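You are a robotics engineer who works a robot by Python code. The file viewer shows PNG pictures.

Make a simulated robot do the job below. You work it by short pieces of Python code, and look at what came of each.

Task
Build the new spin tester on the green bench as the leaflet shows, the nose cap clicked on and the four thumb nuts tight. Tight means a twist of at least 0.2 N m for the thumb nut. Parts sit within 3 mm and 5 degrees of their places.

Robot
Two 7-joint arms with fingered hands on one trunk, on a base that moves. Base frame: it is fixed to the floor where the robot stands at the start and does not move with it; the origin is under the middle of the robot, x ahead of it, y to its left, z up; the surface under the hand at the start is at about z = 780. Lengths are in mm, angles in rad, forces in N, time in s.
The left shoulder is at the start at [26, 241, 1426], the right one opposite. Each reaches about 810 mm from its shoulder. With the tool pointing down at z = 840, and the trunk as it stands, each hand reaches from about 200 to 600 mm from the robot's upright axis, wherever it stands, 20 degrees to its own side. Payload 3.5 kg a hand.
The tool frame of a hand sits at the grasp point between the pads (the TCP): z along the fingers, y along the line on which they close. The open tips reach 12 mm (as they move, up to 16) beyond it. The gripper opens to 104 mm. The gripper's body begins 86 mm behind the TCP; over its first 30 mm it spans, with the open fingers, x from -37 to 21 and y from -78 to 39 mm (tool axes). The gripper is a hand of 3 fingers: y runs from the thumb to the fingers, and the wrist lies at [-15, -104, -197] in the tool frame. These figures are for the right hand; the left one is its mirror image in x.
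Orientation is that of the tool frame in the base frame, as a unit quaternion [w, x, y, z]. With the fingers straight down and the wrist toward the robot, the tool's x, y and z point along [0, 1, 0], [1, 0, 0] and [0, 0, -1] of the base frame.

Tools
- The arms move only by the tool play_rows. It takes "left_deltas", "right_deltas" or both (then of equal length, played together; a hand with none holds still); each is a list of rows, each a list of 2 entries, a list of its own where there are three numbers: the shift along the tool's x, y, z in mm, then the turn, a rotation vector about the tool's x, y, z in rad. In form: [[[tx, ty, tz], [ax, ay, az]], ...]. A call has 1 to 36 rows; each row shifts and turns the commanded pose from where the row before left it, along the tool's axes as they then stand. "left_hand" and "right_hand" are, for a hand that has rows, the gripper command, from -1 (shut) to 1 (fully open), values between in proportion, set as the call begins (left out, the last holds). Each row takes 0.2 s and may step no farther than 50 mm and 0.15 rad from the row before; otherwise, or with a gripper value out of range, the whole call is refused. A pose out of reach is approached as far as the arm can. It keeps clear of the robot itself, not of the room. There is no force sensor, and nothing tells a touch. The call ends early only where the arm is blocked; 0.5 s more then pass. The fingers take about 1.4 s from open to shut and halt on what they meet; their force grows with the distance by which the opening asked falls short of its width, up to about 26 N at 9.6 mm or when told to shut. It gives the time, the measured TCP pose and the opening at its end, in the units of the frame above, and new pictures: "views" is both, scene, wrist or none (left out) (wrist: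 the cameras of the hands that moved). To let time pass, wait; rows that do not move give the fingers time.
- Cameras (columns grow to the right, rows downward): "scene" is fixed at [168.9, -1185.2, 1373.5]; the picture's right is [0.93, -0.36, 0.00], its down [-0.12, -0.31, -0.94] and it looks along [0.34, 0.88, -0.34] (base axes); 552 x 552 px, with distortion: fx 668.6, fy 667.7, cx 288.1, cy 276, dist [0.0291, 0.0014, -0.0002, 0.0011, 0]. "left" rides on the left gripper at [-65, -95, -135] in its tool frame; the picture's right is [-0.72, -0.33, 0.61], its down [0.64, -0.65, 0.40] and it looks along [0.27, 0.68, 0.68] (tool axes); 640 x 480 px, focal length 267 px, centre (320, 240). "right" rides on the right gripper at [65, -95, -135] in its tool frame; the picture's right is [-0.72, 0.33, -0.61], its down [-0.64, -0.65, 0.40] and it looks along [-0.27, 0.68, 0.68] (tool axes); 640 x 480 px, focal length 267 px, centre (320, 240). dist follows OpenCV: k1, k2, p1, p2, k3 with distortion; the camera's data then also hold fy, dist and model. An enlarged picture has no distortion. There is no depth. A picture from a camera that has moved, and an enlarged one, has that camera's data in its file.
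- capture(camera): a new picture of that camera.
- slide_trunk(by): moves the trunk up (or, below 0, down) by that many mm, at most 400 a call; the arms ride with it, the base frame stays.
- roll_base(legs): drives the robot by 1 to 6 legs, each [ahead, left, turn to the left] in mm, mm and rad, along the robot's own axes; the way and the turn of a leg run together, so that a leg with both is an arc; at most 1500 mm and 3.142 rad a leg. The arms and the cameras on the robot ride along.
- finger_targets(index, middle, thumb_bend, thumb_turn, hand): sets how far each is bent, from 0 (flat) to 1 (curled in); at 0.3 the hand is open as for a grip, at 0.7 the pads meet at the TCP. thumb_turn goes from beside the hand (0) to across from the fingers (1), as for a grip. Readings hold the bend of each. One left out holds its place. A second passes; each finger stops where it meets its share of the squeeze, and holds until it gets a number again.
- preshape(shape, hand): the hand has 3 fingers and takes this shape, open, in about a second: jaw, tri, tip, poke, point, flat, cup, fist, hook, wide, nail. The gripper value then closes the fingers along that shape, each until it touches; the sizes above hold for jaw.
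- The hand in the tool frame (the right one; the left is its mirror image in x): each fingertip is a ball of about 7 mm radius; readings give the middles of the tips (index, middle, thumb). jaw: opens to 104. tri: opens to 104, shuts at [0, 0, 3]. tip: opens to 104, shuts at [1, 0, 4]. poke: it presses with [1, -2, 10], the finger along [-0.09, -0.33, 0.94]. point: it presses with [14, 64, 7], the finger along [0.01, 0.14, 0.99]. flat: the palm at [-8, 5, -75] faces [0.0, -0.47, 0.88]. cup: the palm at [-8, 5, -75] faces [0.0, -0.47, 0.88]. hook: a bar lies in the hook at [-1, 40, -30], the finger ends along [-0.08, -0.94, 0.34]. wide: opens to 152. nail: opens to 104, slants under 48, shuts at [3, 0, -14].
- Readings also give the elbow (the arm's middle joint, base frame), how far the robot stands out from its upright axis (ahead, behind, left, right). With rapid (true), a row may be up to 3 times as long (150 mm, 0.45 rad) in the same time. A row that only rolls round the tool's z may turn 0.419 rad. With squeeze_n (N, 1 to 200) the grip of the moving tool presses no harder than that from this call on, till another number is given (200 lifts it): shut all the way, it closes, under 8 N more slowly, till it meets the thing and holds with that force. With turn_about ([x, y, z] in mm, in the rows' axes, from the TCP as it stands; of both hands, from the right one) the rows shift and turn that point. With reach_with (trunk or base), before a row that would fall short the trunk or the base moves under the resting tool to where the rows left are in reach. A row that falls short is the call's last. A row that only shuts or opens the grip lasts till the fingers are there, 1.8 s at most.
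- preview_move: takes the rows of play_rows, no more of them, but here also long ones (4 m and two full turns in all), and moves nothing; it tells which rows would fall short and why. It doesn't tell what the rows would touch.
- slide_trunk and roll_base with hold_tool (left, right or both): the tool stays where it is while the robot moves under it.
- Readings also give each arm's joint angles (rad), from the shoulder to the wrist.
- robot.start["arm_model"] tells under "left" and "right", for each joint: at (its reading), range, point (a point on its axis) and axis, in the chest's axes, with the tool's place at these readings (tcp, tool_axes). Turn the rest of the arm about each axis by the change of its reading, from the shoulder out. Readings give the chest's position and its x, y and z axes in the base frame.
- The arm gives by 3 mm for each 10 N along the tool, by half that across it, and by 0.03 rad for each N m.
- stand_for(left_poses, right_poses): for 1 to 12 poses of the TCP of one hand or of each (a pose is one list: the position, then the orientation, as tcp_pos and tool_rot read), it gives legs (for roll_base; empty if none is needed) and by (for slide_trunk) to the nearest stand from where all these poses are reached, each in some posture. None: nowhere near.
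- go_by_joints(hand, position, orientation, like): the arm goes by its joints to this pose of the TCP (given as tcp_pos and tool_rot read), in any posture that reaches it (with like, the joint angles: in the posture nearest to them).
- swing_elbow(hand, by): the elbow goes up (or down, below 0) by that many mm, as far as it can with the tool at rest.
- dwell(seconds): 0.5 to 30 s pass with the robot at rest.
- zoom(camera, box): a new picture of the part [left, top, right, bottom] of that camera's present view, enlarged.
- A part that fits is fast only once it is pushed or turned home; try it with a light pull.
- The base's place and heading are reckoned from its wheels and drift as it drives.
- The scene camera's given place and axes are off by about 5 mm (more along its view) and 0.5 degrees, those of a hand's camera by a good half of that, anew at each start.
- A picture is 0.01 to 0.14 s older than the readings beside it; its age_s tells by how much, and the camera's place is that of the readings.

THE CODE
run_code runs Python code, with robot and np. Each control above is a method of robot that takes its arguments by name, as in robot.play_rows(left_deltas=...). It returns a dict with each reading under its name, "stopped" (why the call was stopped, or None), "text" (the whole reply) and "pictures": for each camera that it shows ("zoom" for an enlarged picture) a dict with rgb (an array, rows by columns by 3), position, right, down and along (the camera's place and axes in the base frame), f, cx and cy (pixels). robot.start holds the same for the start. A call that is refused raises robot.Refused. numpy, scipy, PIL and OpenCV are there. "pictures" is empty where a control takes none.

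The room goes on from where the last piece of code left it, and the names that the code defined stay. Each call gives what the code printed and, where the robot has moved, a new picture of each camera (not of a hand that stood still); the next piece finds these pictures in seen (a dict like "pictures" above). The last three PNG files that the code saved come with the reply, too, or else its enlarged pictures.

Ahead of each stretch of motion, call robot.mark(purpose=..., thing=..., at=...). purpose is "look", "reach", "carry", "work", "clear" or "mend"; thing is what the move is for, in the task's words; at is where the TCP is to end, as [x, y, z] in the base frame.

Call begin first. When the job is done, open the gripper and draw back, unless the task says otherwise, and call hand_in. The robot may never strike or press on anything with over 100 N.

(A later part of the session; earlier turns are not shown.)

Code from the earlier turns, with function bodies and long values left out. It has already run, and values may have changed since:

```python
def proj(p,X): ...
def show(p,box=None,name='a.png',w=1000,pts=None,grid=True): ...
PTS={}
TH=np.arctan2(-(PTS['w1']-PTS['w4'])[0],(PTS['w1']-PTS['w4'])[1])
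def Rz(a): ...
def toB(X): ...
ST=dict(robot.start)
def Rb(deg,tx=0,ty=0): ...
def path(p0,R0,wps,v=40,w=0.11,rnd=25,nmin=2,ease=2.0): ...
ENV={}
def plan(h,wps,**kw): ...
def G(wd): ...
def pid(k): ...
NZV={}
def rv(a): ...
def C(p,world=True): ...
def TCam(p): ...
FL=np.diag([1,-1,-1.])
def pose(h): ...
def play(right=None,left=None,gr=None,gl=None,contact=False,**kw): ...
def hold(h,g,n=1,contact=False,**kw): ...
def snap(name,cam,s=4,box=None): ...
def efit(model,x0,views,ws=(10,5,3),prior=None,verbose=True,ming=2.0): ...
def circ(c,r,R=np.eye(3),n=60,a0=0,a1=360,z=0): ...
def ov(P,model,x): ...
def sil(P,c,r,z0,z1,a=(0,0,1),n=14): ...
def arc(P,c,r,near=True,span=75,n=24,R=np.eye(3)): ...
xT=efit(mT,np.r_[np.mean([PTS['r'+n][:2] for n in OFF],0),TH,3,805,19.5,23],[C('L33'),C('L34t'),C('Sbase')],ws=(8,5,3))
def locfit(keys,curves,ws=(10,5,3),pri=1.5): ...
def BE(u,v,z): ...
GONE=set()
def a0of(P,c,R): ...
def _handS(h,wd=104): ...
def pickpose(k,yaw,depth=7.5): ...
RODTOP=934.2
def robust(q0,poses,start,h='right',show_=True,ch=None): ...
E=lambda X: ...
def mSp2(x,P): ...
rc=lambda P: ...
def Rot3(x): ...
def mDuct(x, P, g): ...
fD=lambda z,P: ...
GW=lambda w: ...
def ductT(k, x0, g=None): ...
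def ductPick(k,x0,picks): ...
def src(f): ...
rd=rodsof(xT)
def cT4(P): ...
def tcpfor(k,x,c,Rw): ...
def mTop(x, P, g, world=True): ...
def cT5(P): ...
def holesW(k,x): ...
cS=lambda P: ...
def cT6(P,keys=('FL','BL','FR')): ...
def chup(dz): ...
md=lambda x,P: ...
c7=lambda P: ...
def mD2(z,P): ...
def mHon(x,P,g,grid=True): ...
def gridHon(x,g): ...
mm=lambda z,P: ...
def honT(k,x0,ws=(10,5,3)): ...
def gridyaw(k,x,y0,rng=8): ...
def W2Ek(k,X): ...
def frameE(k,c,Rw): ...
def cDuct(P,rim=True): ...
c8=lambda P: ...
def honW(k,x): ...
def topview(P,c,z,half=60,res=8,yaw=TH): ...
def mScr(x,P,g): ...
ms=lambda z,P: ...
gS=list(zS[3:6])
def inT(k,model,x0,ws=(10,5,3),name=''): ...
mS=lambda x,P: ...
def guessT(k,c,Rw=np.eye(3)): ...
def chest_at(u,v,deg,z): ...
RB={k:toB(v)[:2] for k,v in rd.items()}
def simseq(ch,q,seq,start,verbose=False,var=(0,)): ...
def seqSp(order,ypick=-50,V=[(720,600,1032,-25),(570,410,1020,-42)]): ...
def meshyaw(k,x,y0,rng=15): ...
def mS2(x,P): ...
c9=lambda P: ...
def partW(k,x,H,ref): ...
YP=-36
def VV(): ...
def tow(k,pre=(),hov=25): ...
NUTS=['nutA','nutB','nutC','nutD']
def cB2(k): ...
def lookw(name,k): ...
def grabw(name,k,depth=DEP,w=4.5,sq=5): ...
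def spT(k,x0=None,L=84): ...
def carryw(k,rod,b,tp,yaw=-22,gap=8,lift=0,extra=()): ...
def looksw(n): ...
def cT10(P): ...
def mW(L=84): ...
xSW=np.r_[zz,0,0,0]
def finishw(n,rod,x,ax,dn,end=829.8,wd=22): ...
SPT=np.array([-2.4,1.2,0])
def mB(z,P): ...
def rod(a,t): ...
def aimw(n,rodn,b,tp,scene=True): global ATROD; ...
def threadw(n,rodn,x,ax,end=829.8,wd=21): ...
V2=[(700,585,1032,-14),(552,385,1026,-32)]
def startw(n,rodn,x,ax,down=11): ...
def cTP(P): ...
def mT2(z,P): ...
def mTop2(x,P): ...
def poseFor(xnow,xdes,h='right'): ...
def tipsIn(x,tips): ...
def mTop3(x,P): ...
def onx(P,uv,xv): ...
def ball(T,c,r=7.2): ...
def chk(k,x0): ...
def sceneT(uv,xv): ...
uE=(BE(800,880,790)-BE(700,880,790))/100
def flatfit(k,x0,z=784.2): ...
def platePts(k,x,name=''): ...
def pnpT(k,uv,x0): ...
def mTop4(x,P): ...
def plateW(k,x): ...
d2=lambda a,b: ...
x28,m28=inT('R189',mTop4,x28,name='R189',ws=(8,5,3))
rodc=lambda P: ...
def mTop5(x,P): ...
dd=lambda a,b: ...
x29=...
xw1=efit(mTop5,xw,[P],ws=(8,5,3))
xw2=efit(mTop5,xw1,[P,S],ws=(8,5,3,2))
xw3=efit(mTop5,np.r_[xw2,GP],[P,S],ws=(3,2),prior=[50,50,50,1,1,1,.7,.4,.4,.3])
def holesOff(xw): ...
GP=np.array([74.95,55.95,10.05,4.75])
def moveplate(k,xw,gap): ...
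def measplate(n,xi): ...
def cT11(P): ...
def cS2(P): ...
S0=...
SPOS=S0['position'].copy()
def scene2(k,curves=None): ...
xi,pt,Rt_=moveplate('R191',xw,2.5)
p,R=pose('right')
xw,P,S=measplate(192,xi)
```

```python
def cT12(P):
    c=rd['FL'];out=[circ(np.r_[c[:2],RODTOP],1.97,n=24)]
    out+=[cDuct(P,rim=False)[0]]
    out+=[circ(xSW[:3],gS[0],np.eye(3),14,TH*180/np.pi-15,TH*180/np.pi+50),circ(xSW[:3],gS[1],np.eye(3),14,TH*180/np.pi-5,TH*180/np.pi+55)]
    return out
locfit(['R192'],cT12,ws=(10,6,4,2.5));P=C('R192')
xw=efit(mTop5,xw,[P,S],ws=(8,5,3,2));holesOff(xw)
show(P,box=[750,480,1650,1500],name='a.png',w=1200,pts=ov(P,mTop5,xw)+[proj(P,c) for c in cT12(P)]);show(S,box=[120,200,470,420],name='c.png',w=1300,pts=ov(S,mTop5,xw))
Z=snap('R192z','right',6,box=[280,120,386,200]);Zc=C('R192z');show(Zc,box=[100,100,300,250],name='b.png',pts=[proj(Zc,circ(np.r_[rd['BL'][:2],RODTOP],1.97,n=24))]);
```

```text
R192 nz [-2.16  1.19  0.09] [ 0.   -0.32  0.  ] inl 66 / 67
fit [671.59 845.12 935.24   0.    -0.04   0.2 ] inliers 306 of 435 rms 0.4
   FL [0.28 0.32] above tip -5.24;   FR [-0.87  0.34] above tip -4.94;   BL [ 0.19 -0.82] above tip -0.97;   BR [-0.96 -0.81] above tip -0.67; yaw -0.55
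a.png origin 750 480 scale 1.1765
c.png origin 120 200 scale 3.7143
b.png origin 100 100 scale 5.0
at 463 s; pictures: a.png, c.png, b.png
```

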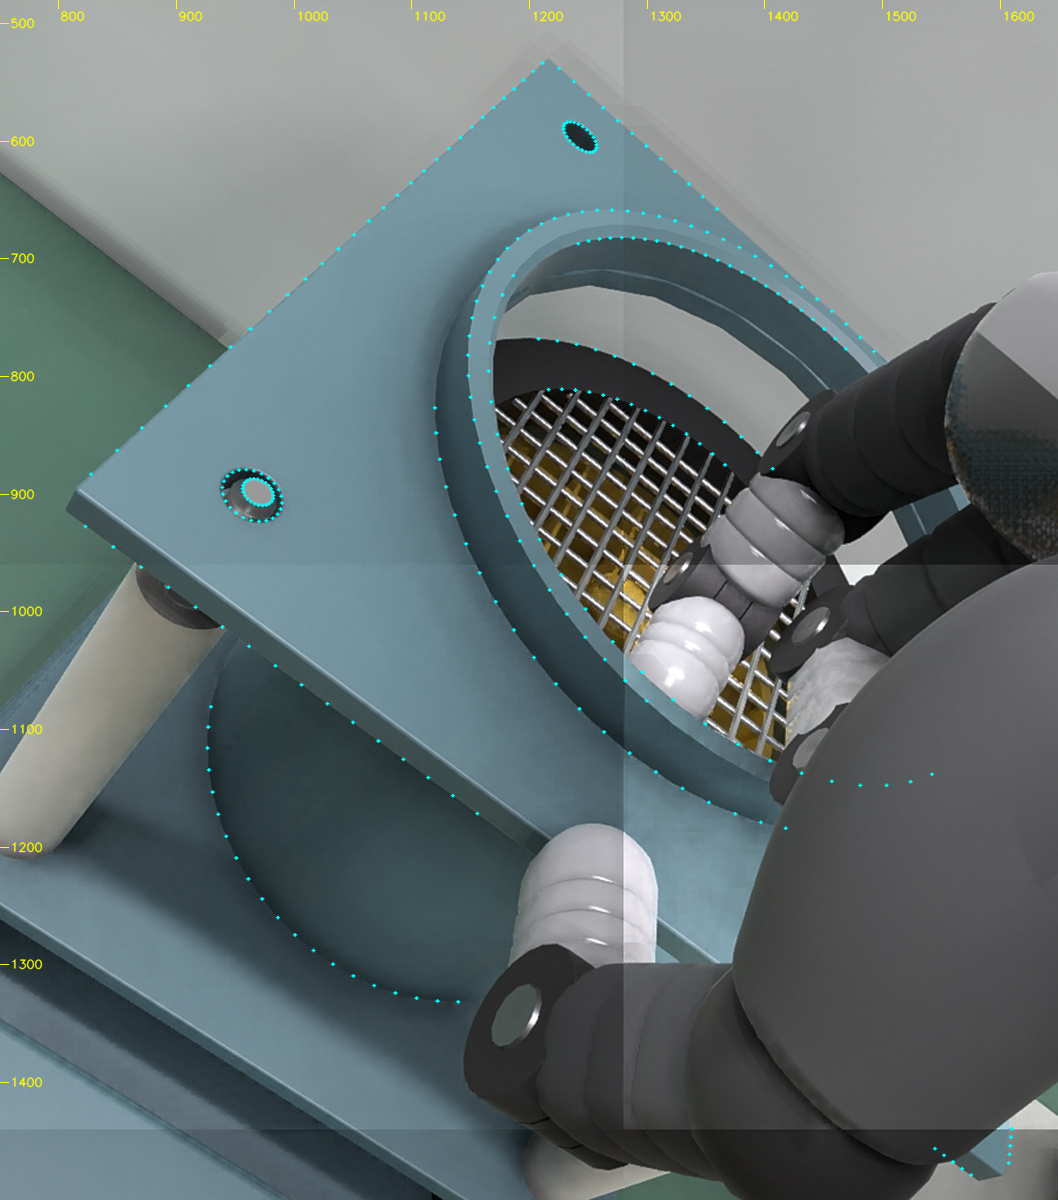

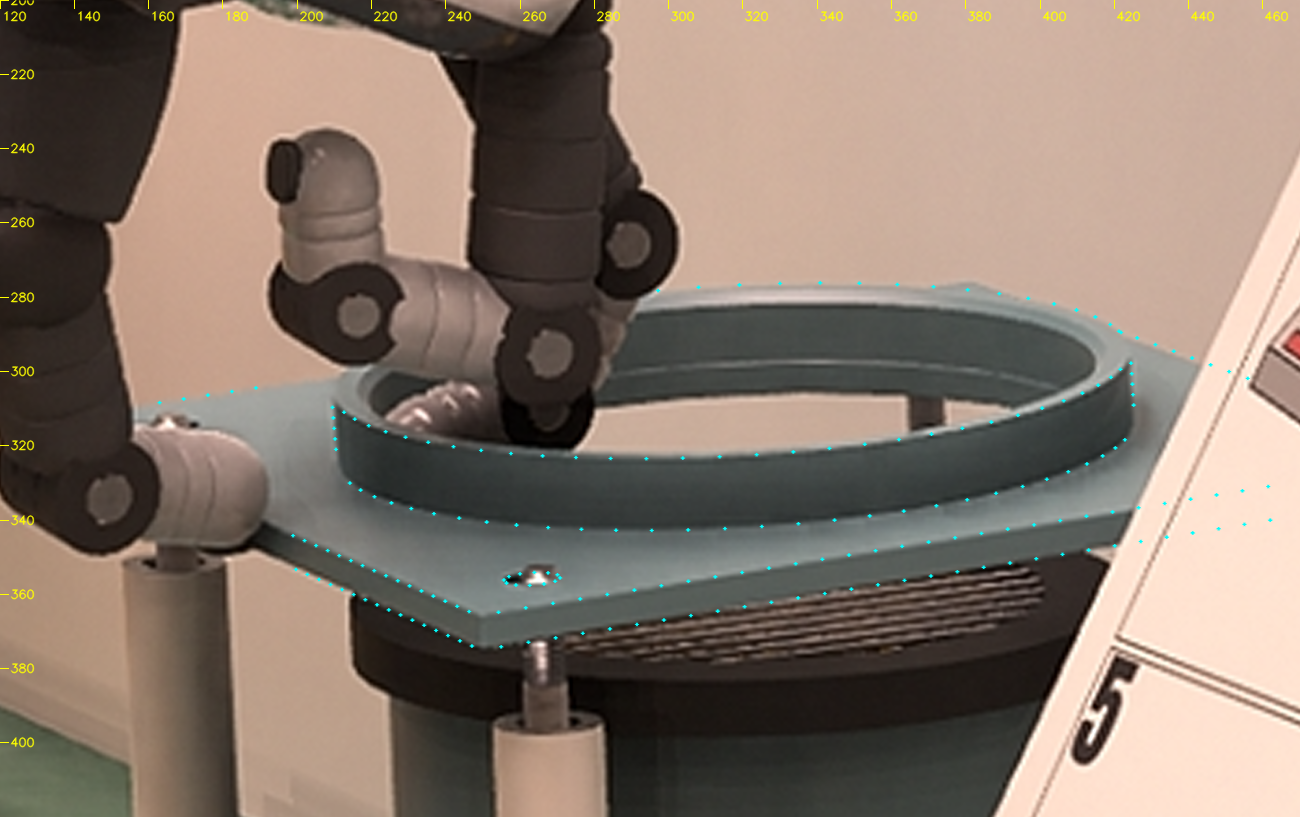

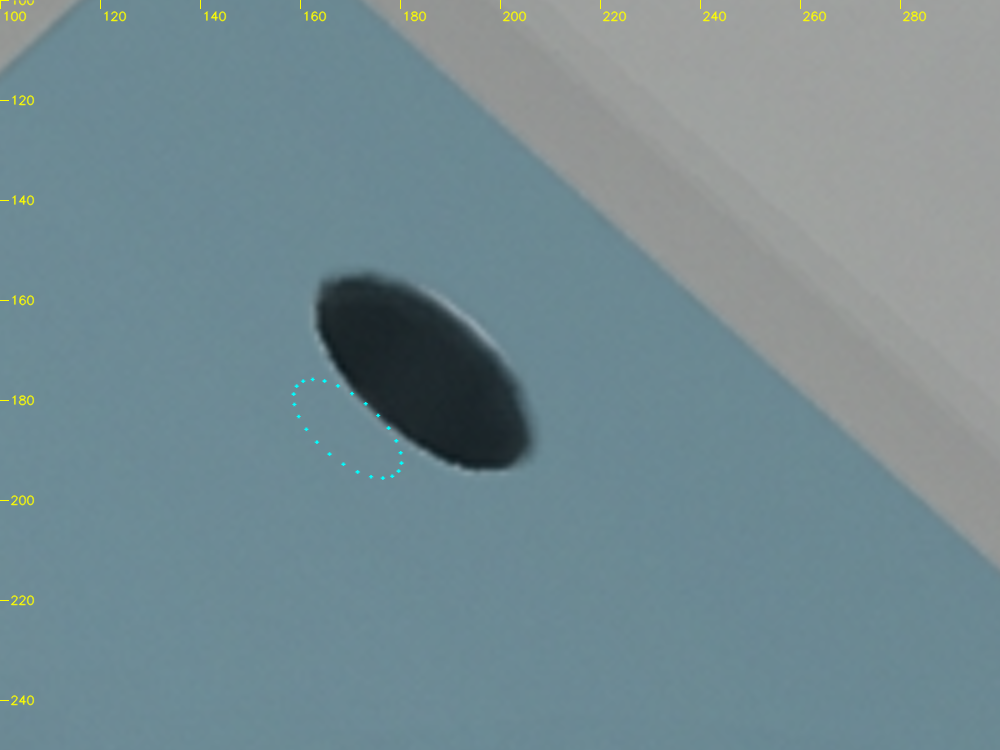

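```python
p,R=pose('right');vE=(BE(800,980,790)-BE(800,880,790))/100;vE[2]=0
p1=p+0.5*uE-0.2*vE;R1=Rz(np.radians(1.1))@R
R2=rv(vE*np.radians(1.5))@R1
r=play(right=[((p+p1)/2,Rz(np.radians(.6))@R),(p1,R1),(p1-[0,0,.5],R2)],contact=True)
def measplate(n,xw0):
    k='R%d'%n;ks='S%d'%n
    snap(k,'right');snap(ks,'scene',6,box=[150,130,242,222])
    NZV[pid(k)]=NZV[pid('R%d'%(n-1))] if False else None;NZV.pop(pid(k))
    locfit([k],cT12,ws=(14,10,6,4,2.5));P=C(k);S=scene2(ks)
    xw=efit(mTop5,xw0,[P,S],ws=(20,12,8,5,3,2));holesOff(xw)
    show(P,box=[750,480,1650,1500],name='a.png',w=1200,pts=ov(P,mTop5,xw)+[proj(P,c) for c in cT12(P)]);show(S,box=[120,200,470,420],name='c.png',w=1300,pts=ov(S,mTop5,xw))
    return xw,P,S
xw,P,S=measplate(193,np.r_[xT[:2],933.6,0,0,xT[2]])
```

```text
right meas-cmd [-1.3  0.5 -0.8] [0.06 0.12 0.17]
right t 463.6 tcp [620.88 807.5  923.73] benchW [779.8 675.2 923.7] yaw/tilt [-0.88 -3.06  4.99] w 14.9 q [0.302, 0.759, -0.243, 1.665, 0.405, -1.115, 0.754] elbowB [ 435.  481. 1095.] tips [[4.7, 15.1, -13.1], [-8.8, -2.1, -58.4], [4.2, -17.8, -13.6]]
R193 nz [-1.87 -1.4   0.4 ] [ 0.86 -0.    0.  ] inl 49 / 53
fit [671.3  845.   932.62   0.01  -0.     0.21] inliers 252 of 435 rms 0.52
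   FL [-0.78 -0.23] above tip -5.17;   FR [-0.78 -0.23] above tip -6.6;   BL [-0.78 -0.24] above tip -4.56;   BR [-0.78 -0.23] above tip -5.99; yaw -0.0
a.png origin 750 480 scale 1.1765
c.png origin 120 200 scale 3.7143
at 464 s; pictures: scene, a.png, c.png
```

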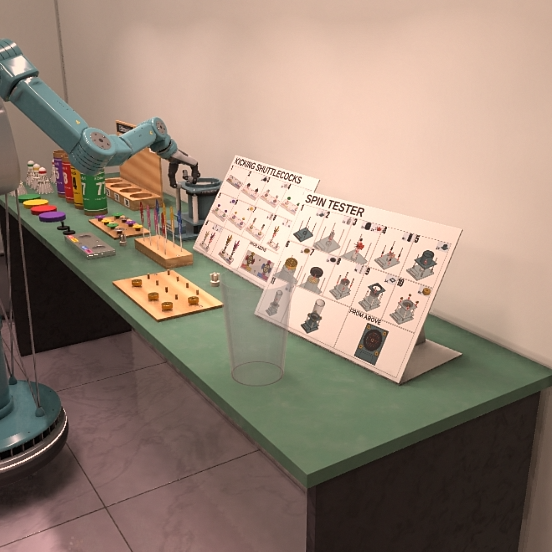

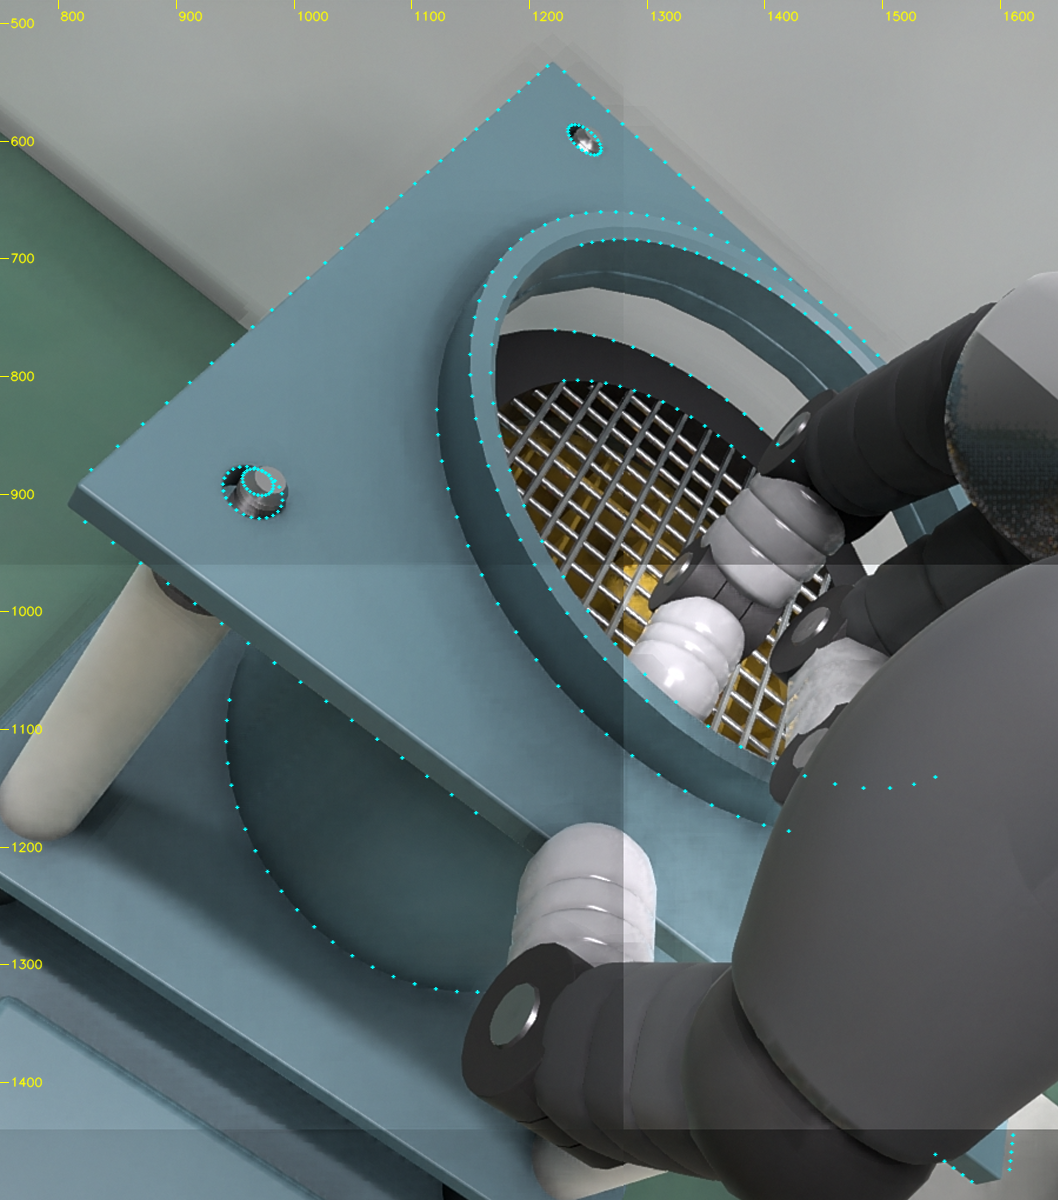

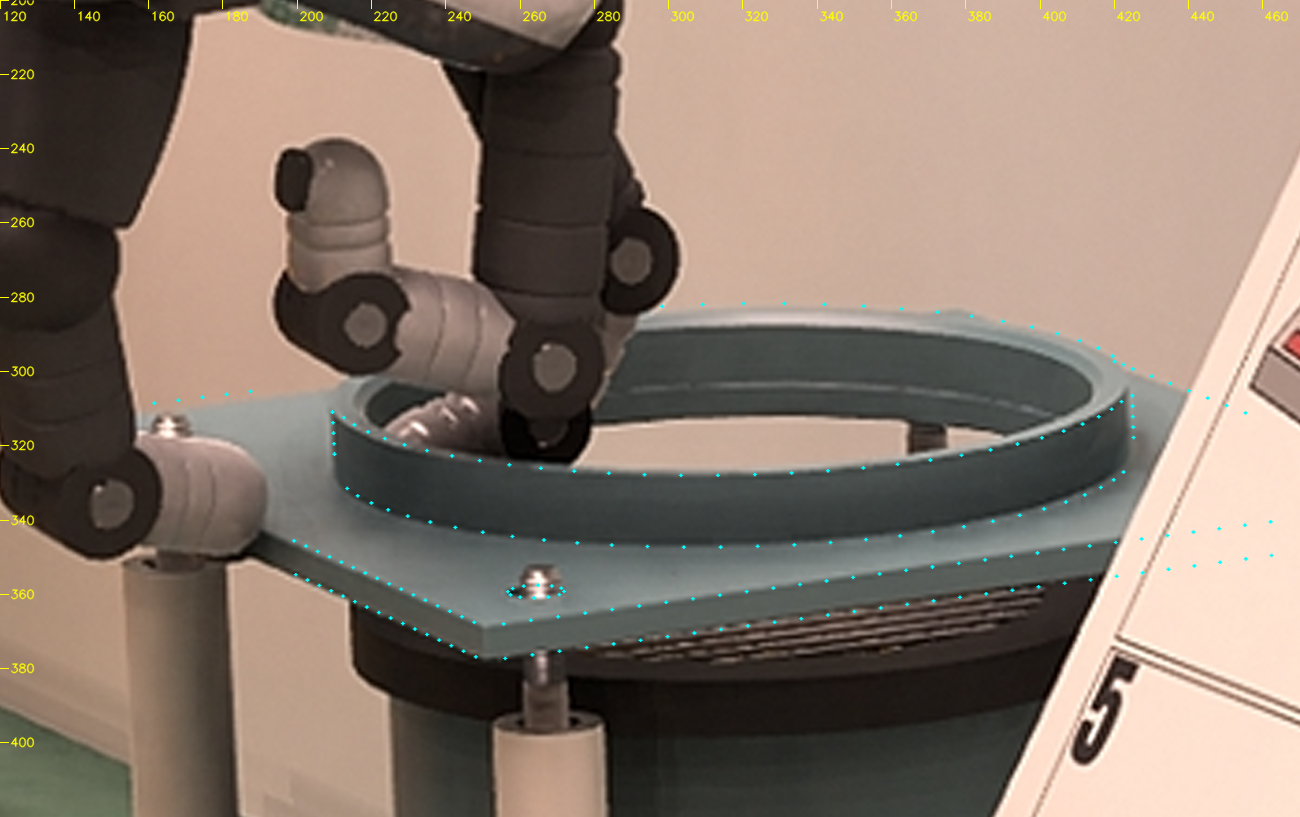

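```python
p,R=pose('right')
p1=p+0.4*uE-[0,0,14.2]
r=play(right=plan('right',[(p1,R,3.5)],ease=1.5),contact=True)
snap('R194','right');snap('S194','scene',6,box=[150,130,242,222])
def cT13(P):
    c=rd['FL'];out=[circ(np.r_[c[:2],RODTOP],1.97,n=24)]+sil(P,c,2.97,923,932,n=8)+sil(P,rd['BL'],2.97,925,932,n=6)
    out+=[cDuct(P,rim=False)[0]]
    out+=[circ(xSW[:3],gS[1],np.eye(3),20,TH*180/np.pi-5,TH*180/np.pi+65)]
    return out
locfit(['R194'],cT13,ws=(14,10,6,4,2.5));P=C('R194');S=scene2('S194')
xw=efit(mTop5,np.r_[xT[:2],919,0,0,xT[2]],[P,S],ws=(14,8,5,3,2));holesOff(xw)
show(P,box=[750,480,1650,1500],name='a.png',w=1200,pts=ov(P,mTop5,xw)+[proj(P,c) for c in cT13(P)]);show(S,box=[120,200,470,460],name='c.png',w=1300);
```

```text
right meas-cmd [-1.2  1.8  0.4] [-0.01 -0.02  0.24]
right t 465.1 tcp [621.27 807.57 909.53] benchW [780.2 675.2 909.5] yaw/tilt [-0.88 -3.06  4.99] w 14.9 q [0.295, 0.742, -0.25, 1.63, 0.387, -1.079, 0.75] elbowB [ 436.  484. 1088.] tips [[4.7, 15.1, -13.1], [-8.8, -2.1, -58.4], [4.2, -17.8, -13.6]]
R194 nz [-2.6   0.99  0.49] [ 0.04 -0.19  0.14] inl 81 / 86
fit [671.65 846.11 918.97   0.    -0.     0.21] inliers 277 of 435 rms 0.45
   FL [-0.35  0.57] above tip -19.47;   FR [-0.05  0.57] above tip -19.54;   BL [-0.35  0.88] above tip -18.91;   BR [-0.05  0.88] above tip -18.98; yaw 0.14
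a.png origin 750 480 scale 1.1765
c.png origin 120 200 scale 3.7143
at 465 s; pictures: scene, right, a.png, c.png
```

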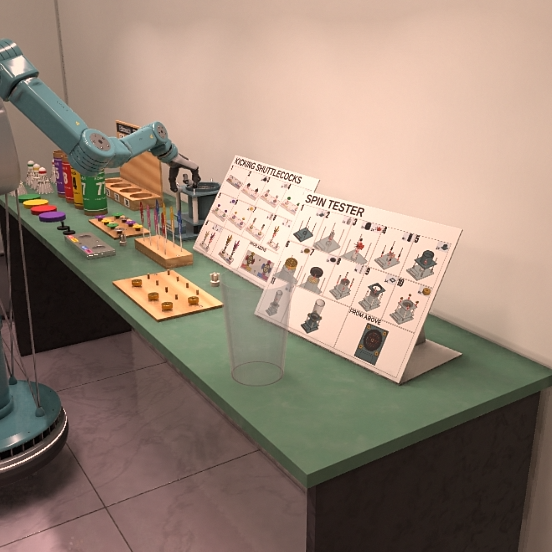

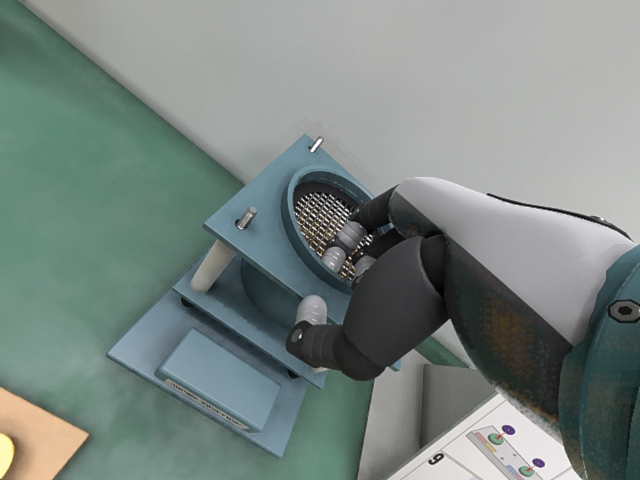

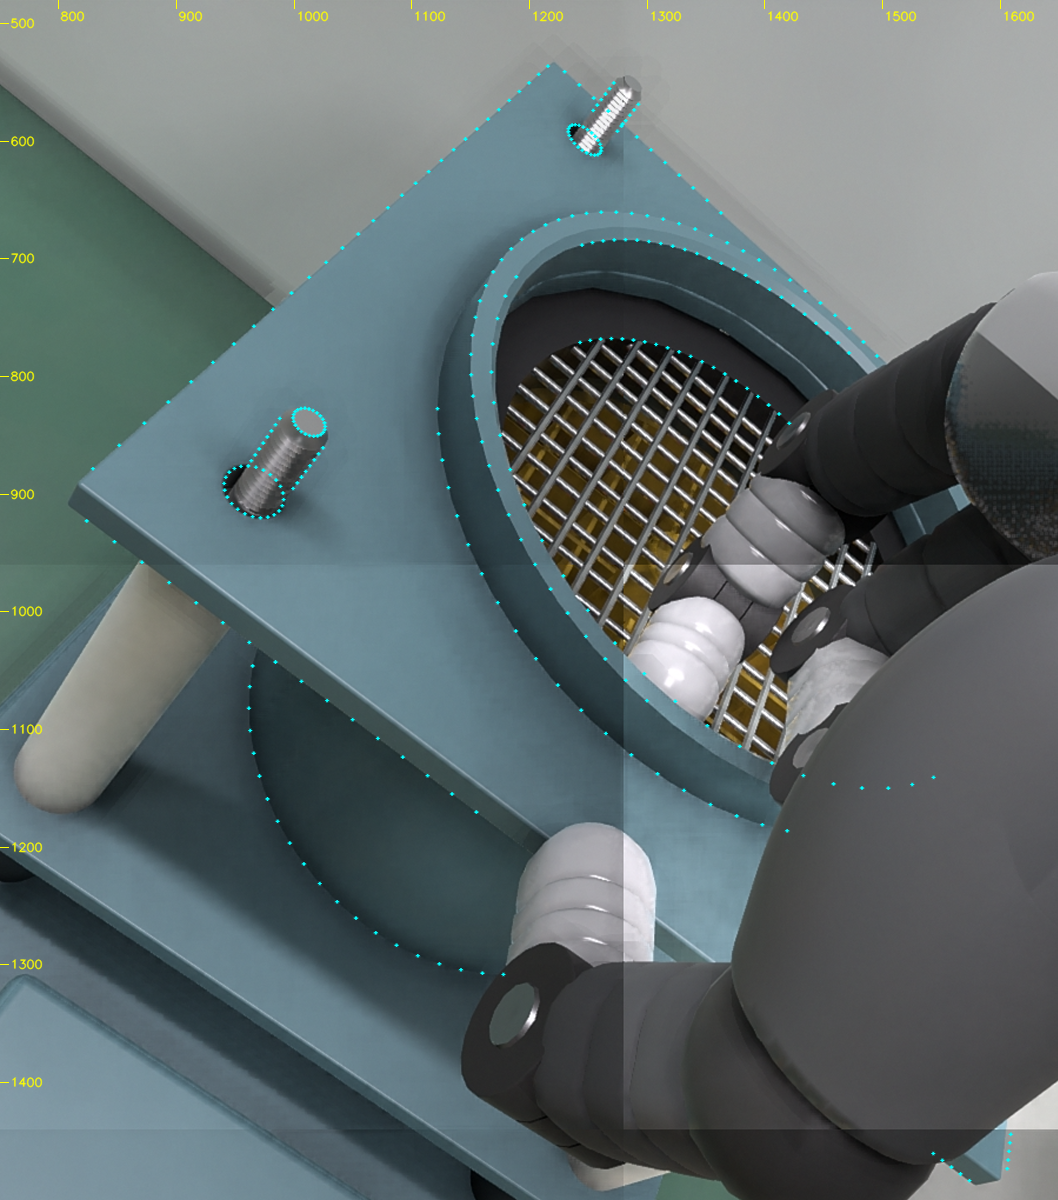

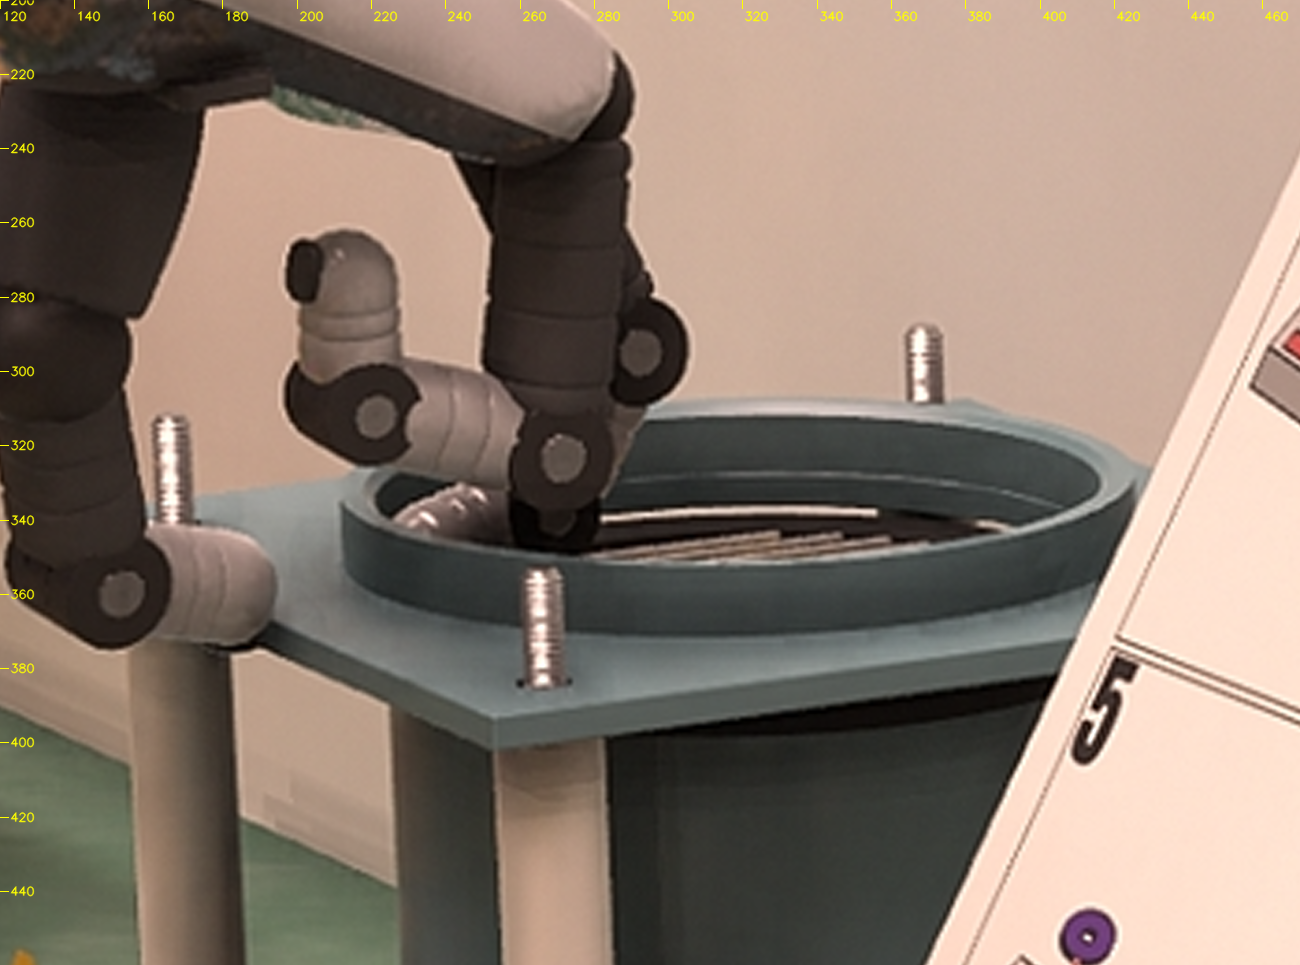

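```python
p,R=pose('right');p1=p-[0,0,1.0]
play(right=[(p1,R)],contact=True)
robot.mark(purpose='clear',thing='top plate',at=[float(v) for v in p1+[0,0,45]])
r=play(right=[(p1,R)]*2,gr=G(36),contact=True)
if ST['right_width']<30:hold('right',G(36),1,contact=True)
print(ST['right_fingertips'])
```

```text
right meas-cmd [-1.1  1.8  1.3] [ 0.   -0.05  0.24]
right t 465.5 tcp [621.27 807.57 908.53] benchW [780.2 675.2 908.5] yaw/tilt [-0.88 -3.06  4.99] w 14.9 q [0.295, 0.742, -0.25, 1.63, 0.386, -1.077, 0.75] elbowB [ 436.  484. 1088.] tips [[4.7, 15.1, -13.1], [-8.8, -2.1, -58.4], [4.2, -17.8, -13.6]]
right meas-cmd [ 0.   1.1 -0.1] [ 0.03 -0.14  0.17]
right t 467.1 tcp [621.27 807.57 908.53] benchW [780.2 675.2 908.5] yaw/tilt [-0.88 -3.06  4.99] w 36.8 q [0.293, 0.742, -0.25, 1.63, 0.384, -1.073, 0.752] elbowB [ 431.  484. 1090.] tips [[2.2, 26.3, -14.3], [-9.0, -3.8, -47.5], [2.2, -26.7, -14.6]]
[[2.2, 26.3, -14.3], [-9.0, -3.8, -47.5], [2.2, -26.7, -14.6]]
at 467 s; pictures: scene, right, 2974_zoom.png, 2976_zoom.png
```

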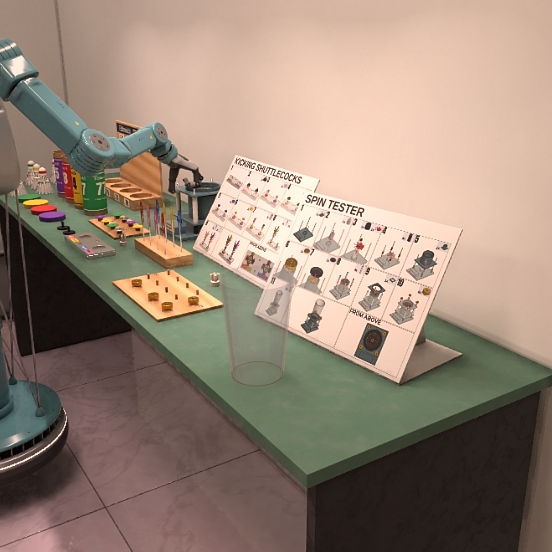

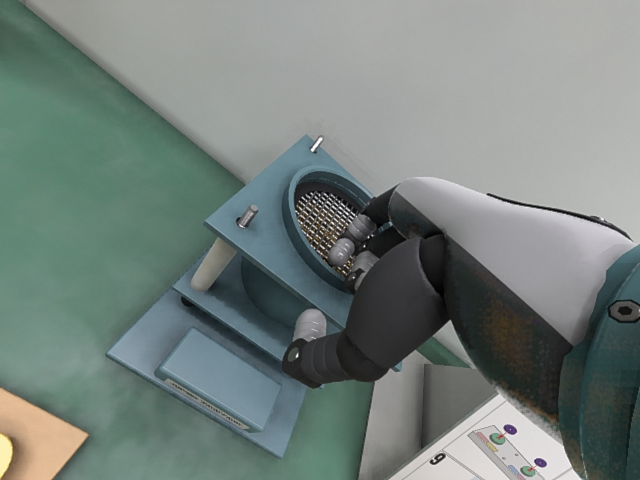

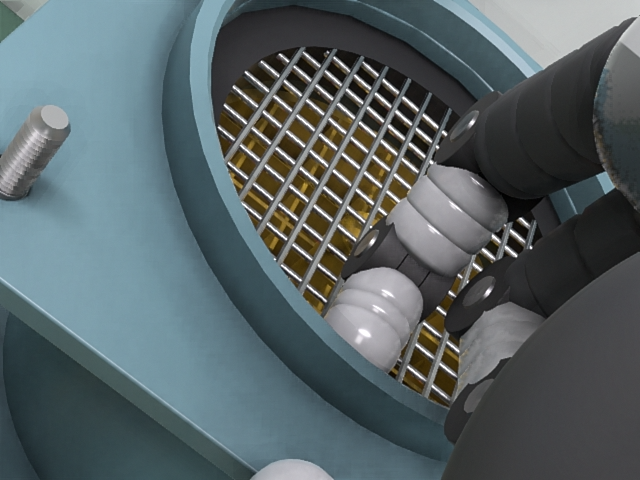

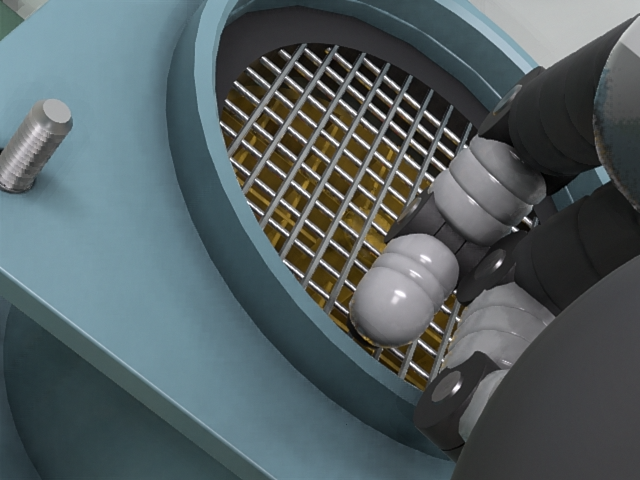

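```python
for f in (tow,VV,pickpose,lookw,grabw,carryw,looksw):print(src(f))
print('V2',V2 if 'V2' in globals() else None,YP,NUTS,GONE,{k:toB(v).round(1).tolist() for k,v in PTS.items() if k.startswith('nut')})
Z=snap('S195','scene',6,box=[365,265,457,357]);show(Z,name='a.png',w=1000);
Z=snap('S195b','scene',6,box=[105,255,197,347]);show(Z,name='b.png',w=1100);
```

```text
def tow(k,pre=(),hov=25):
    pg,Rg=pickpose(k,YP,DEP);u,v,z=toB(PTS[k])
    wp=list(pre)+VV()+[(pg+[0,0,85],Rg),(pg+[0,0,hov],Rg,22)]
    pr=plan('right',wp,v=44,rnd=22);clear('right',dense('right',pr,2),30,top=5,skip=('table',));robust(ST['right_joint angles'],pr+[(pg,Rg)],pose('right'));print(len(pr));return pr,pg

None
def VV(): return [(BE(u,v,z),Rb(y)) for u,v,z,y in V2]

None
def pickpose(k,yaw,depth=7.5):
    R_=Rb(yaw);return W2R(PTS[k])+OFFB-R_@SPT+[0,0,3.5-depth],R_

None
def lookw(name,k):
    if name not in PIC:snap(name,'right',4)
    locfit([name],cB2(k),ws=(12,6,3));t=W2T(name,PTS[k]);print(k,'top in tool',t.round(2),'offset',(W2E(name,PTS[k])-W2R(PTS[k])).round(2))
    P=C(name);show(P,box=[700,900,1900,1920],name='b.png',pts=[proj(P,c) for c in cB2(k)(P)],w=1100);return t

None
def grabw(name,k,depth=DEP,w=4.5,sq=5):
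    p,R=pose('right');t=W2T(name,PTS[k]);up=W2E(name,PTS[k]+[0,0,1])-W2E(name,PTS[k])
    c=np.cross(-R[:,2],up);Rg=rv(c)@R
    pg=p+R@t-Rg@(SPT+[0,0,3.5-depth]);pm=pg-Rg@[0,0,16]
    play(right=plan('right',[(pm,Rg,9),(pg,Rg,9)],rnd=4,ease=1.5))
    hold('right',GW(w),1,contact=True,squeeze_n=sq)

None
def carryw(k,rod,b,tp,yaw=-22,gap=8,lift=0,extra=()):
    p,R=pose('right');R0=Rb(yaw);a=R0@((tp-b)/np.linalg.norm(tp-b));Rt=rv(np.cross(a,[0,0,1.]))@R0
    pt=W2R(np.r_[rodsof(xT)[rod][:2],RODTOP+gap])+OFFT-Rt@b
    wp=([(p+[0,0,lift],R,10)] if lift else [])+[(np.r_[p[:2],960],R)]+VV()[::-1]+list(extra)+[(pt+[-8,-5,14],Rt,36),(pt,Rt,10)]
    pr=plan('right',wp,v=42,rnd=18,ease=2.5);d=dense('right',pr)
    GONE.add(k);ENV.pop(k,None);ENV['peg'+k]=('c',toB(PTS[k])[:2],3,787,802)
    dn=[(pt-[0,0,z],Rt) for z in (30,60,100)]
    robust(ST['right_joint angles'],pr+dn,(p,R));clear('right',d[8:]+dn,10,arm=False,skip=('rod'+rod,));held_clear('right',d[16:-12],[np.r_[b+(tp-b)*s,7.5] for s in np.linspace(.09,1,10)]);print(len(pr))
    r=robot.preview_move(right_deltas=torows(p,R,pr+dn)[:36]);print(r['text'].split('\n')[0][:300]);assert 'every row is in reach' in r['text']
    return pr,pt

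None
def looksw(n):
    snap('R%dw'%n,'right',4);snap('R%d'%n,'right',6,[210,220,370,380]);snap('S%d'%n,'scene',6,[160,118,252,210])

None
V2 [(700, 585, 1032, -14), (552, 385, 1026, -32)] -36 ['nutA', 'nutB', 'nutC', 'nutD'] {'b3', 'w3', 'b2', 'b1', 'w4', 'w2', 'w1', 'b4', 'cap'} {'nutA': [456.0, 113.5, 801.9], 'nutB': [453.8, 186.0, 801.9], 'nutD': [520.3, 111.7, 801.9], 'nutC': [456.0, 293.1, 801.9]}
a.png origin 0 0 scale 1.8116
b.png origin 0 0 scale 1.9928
at 467 s; pictures: a.png, b.png
```

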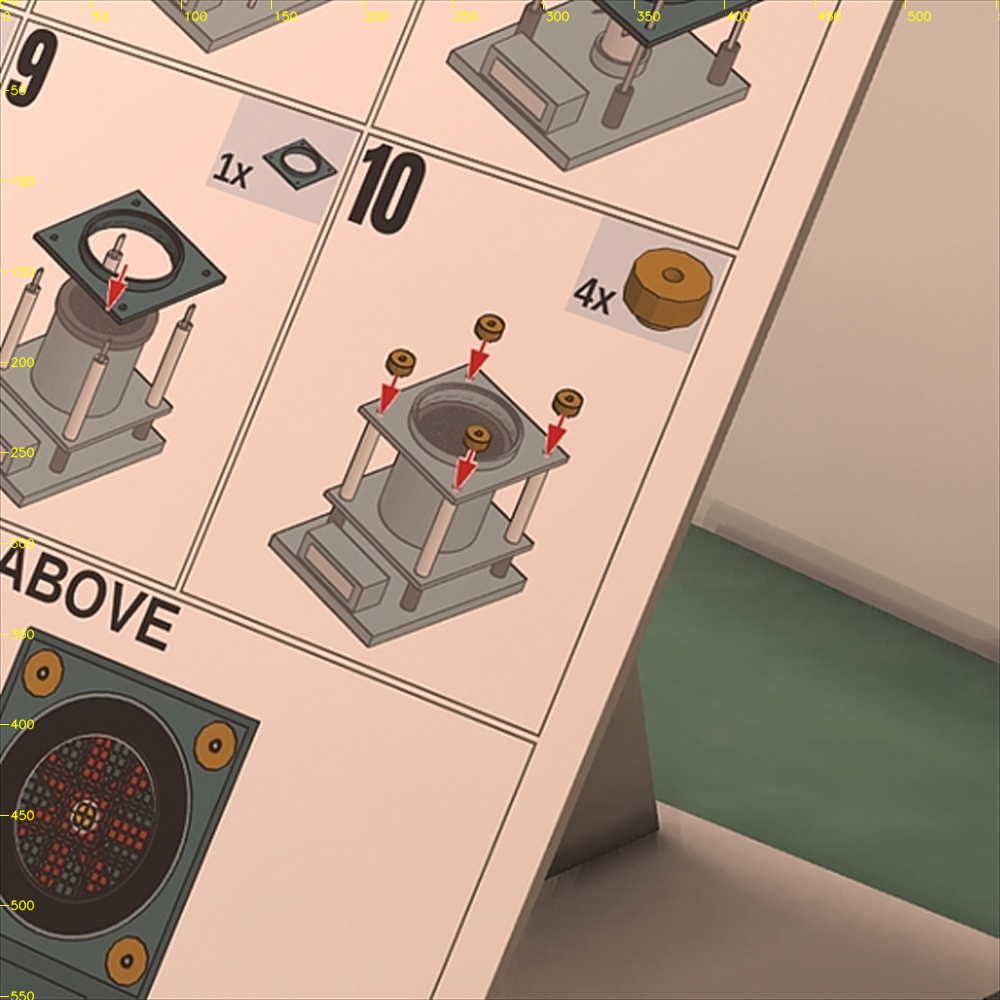

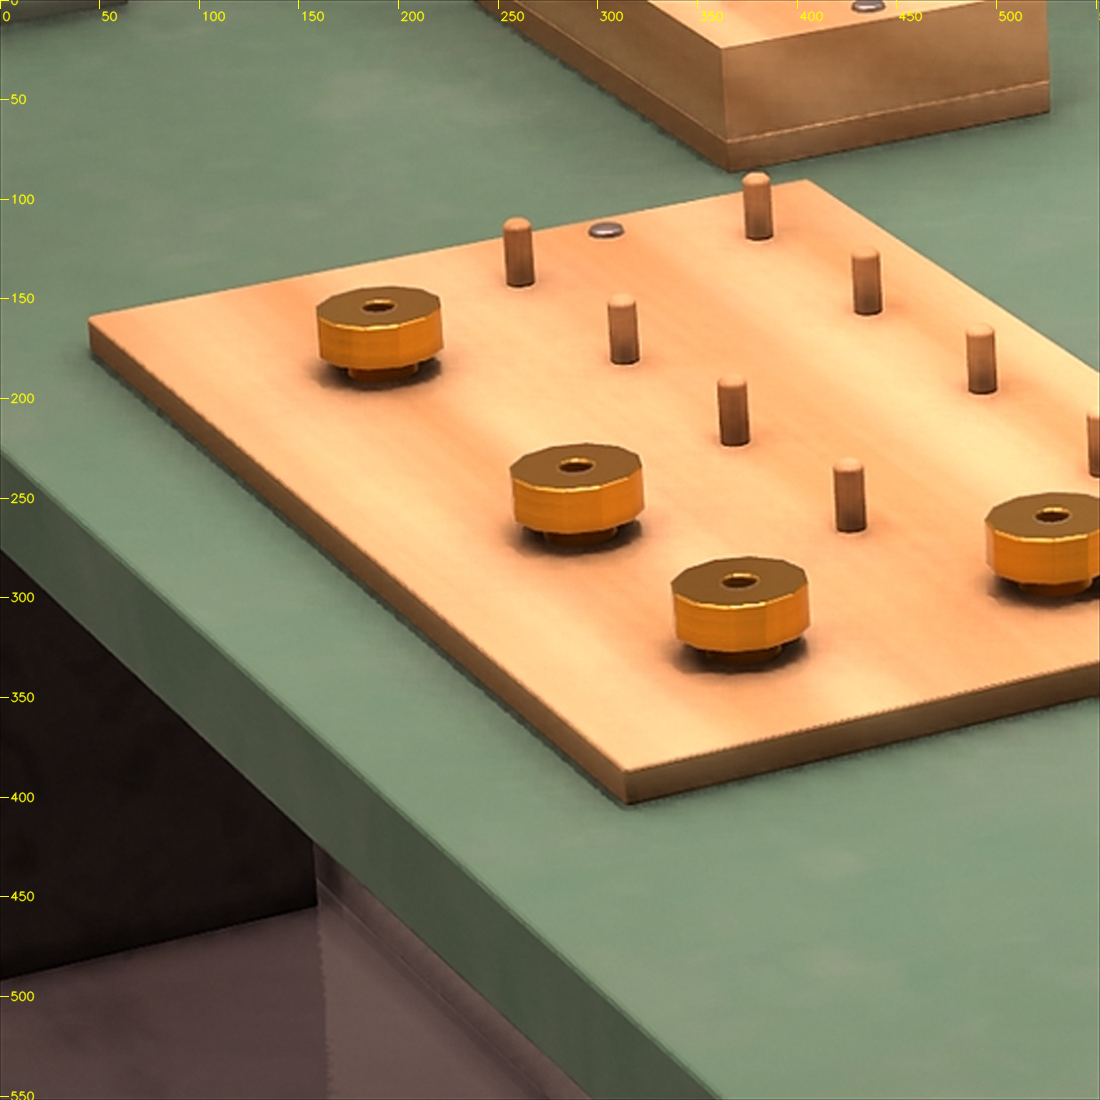

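```python
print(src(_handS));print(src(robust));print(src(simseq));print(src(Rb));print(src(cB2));print(SPT,ENV['wall'])
T=TCam('R159');s=.4297
print('R159 w20 hubD',[onx(T,(556/s,420/s),x).round(1).tolist() for x in (13.5,14.3)],'hubP',[onx(T,(593/s,379/s),x).round(1).tolist() for x in (14,15)],'th',[onx(T,(522/s,547/s),x).round(1).tolist() for x in (7.5,8.5)])
print(robot.start['arm_model']['right'])
```

```text
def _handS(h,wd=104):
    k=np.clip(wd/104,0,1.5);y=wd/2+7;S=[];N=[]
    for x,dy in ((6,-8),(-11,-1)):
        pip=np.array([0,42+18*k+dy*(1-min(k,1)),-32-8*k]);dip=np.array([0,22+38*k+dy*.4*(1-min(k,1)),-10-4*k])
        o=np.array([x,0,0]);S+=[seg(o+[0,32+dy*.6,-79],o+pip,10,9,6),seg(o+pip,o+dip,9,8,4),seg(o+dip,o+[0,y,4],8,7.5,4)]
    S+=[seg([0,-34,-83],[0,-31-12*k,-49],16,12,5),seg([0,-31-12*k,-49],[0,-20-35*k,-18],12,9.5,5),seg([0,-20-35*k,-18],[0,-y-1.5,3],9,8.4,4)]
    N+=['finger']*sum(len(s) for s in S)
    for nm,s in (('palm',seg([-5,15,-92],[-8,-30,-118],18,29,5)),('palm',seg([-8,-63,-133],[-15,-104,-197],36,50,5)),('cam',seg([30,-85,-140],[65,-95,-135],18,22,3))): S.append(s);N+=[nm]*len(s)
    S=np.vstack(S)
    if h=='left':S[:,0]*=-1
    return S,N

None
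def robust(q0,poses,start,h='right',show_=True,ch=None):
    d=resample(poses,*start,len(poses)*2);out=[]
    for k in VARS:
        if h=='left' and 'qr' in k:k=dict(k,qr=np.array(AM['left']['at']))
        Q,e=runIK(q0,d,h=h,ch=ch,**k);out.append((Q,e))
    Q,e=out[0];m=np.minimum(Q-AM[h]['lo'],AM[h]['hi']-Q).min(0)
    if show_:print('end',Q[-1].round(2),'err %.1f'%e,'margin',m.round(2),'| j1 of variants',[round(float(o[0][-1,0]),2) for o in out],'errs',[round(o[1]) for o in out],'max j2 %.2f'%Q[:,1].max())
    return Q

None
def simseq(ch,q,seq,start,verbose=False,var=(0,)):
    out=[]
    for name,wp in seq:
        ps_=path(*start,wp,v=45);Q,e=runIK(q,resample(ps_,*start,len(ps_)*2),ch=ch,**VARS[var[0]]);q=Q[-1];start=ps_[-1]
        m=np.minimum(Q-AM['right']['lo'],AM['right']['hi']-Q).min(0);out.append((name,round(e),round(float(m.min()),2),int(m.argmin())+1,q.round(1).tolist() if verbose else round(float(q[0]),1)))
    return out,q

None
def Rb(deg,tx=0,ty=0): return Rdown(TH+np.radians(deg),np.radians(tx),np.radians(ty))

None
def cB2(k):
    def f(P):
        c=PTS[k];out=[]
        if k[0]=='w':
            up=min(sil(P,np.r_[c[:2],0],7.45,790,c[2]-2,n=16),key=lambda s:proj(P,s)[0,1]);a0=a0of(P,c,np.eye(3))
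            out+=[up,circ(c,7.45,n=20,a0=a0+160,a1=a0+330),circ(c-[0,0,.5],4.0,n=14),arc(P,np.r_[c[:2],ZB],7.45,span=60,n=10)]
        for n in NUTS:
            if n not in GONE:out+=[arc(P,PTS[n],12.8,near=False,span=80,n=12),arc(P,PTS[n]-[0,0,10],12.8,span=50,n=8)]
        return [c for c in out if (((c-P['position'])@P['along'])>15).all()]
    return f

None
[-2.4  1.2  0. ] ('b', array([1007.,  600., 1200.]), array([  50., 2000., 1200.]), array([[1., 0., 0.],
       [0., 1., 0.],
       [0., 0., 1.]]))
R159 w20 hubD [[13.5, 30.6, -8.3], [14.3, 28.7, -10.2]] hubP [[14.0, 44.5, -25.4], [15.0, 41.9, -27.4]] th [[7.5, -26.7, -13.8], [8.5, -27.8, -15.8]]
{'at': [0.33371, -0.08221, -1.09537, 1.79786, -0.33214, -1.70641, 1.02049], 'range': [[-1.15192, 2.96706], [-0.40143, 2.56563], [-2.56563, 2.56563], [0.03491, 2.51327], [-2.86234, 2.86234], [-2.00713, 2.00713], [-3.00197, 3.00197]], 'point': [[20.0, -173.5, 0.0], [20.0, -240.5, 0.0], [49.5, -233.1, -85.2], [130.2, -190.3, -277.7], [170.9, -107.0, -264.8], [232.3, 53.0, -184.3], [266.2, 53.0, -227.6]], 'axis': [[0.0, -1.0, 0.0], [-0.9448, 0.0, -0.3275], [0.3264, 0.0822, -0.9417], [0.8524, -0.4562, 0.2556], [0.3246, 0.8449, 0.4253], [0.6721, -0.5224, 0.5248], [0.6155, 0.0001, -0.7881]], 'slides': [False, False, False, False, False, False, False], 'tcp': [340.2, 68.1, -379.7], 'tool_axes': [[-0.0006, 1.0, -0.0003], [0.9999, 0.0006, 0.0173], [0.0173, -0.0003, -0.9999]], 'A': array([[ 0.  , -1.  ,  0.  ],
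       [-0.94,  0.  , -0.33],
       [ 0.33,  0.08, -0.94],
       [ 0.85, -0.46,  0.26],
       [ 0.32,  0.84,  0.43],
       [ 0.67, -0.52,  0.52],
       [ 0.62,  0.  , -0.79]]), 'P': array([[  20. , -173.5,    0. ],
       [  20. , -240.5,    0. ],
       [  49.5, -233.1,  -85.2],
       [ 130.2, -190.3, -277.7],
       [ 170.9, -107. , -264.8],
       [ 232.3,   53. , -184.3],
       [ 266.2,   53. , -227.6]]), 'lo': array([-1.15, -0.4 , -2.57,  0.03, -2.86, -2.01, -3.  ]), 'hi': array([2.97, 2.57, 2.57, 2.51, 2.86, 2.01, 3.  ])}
at 467 s; pictures: none, as the robot has not moved
```

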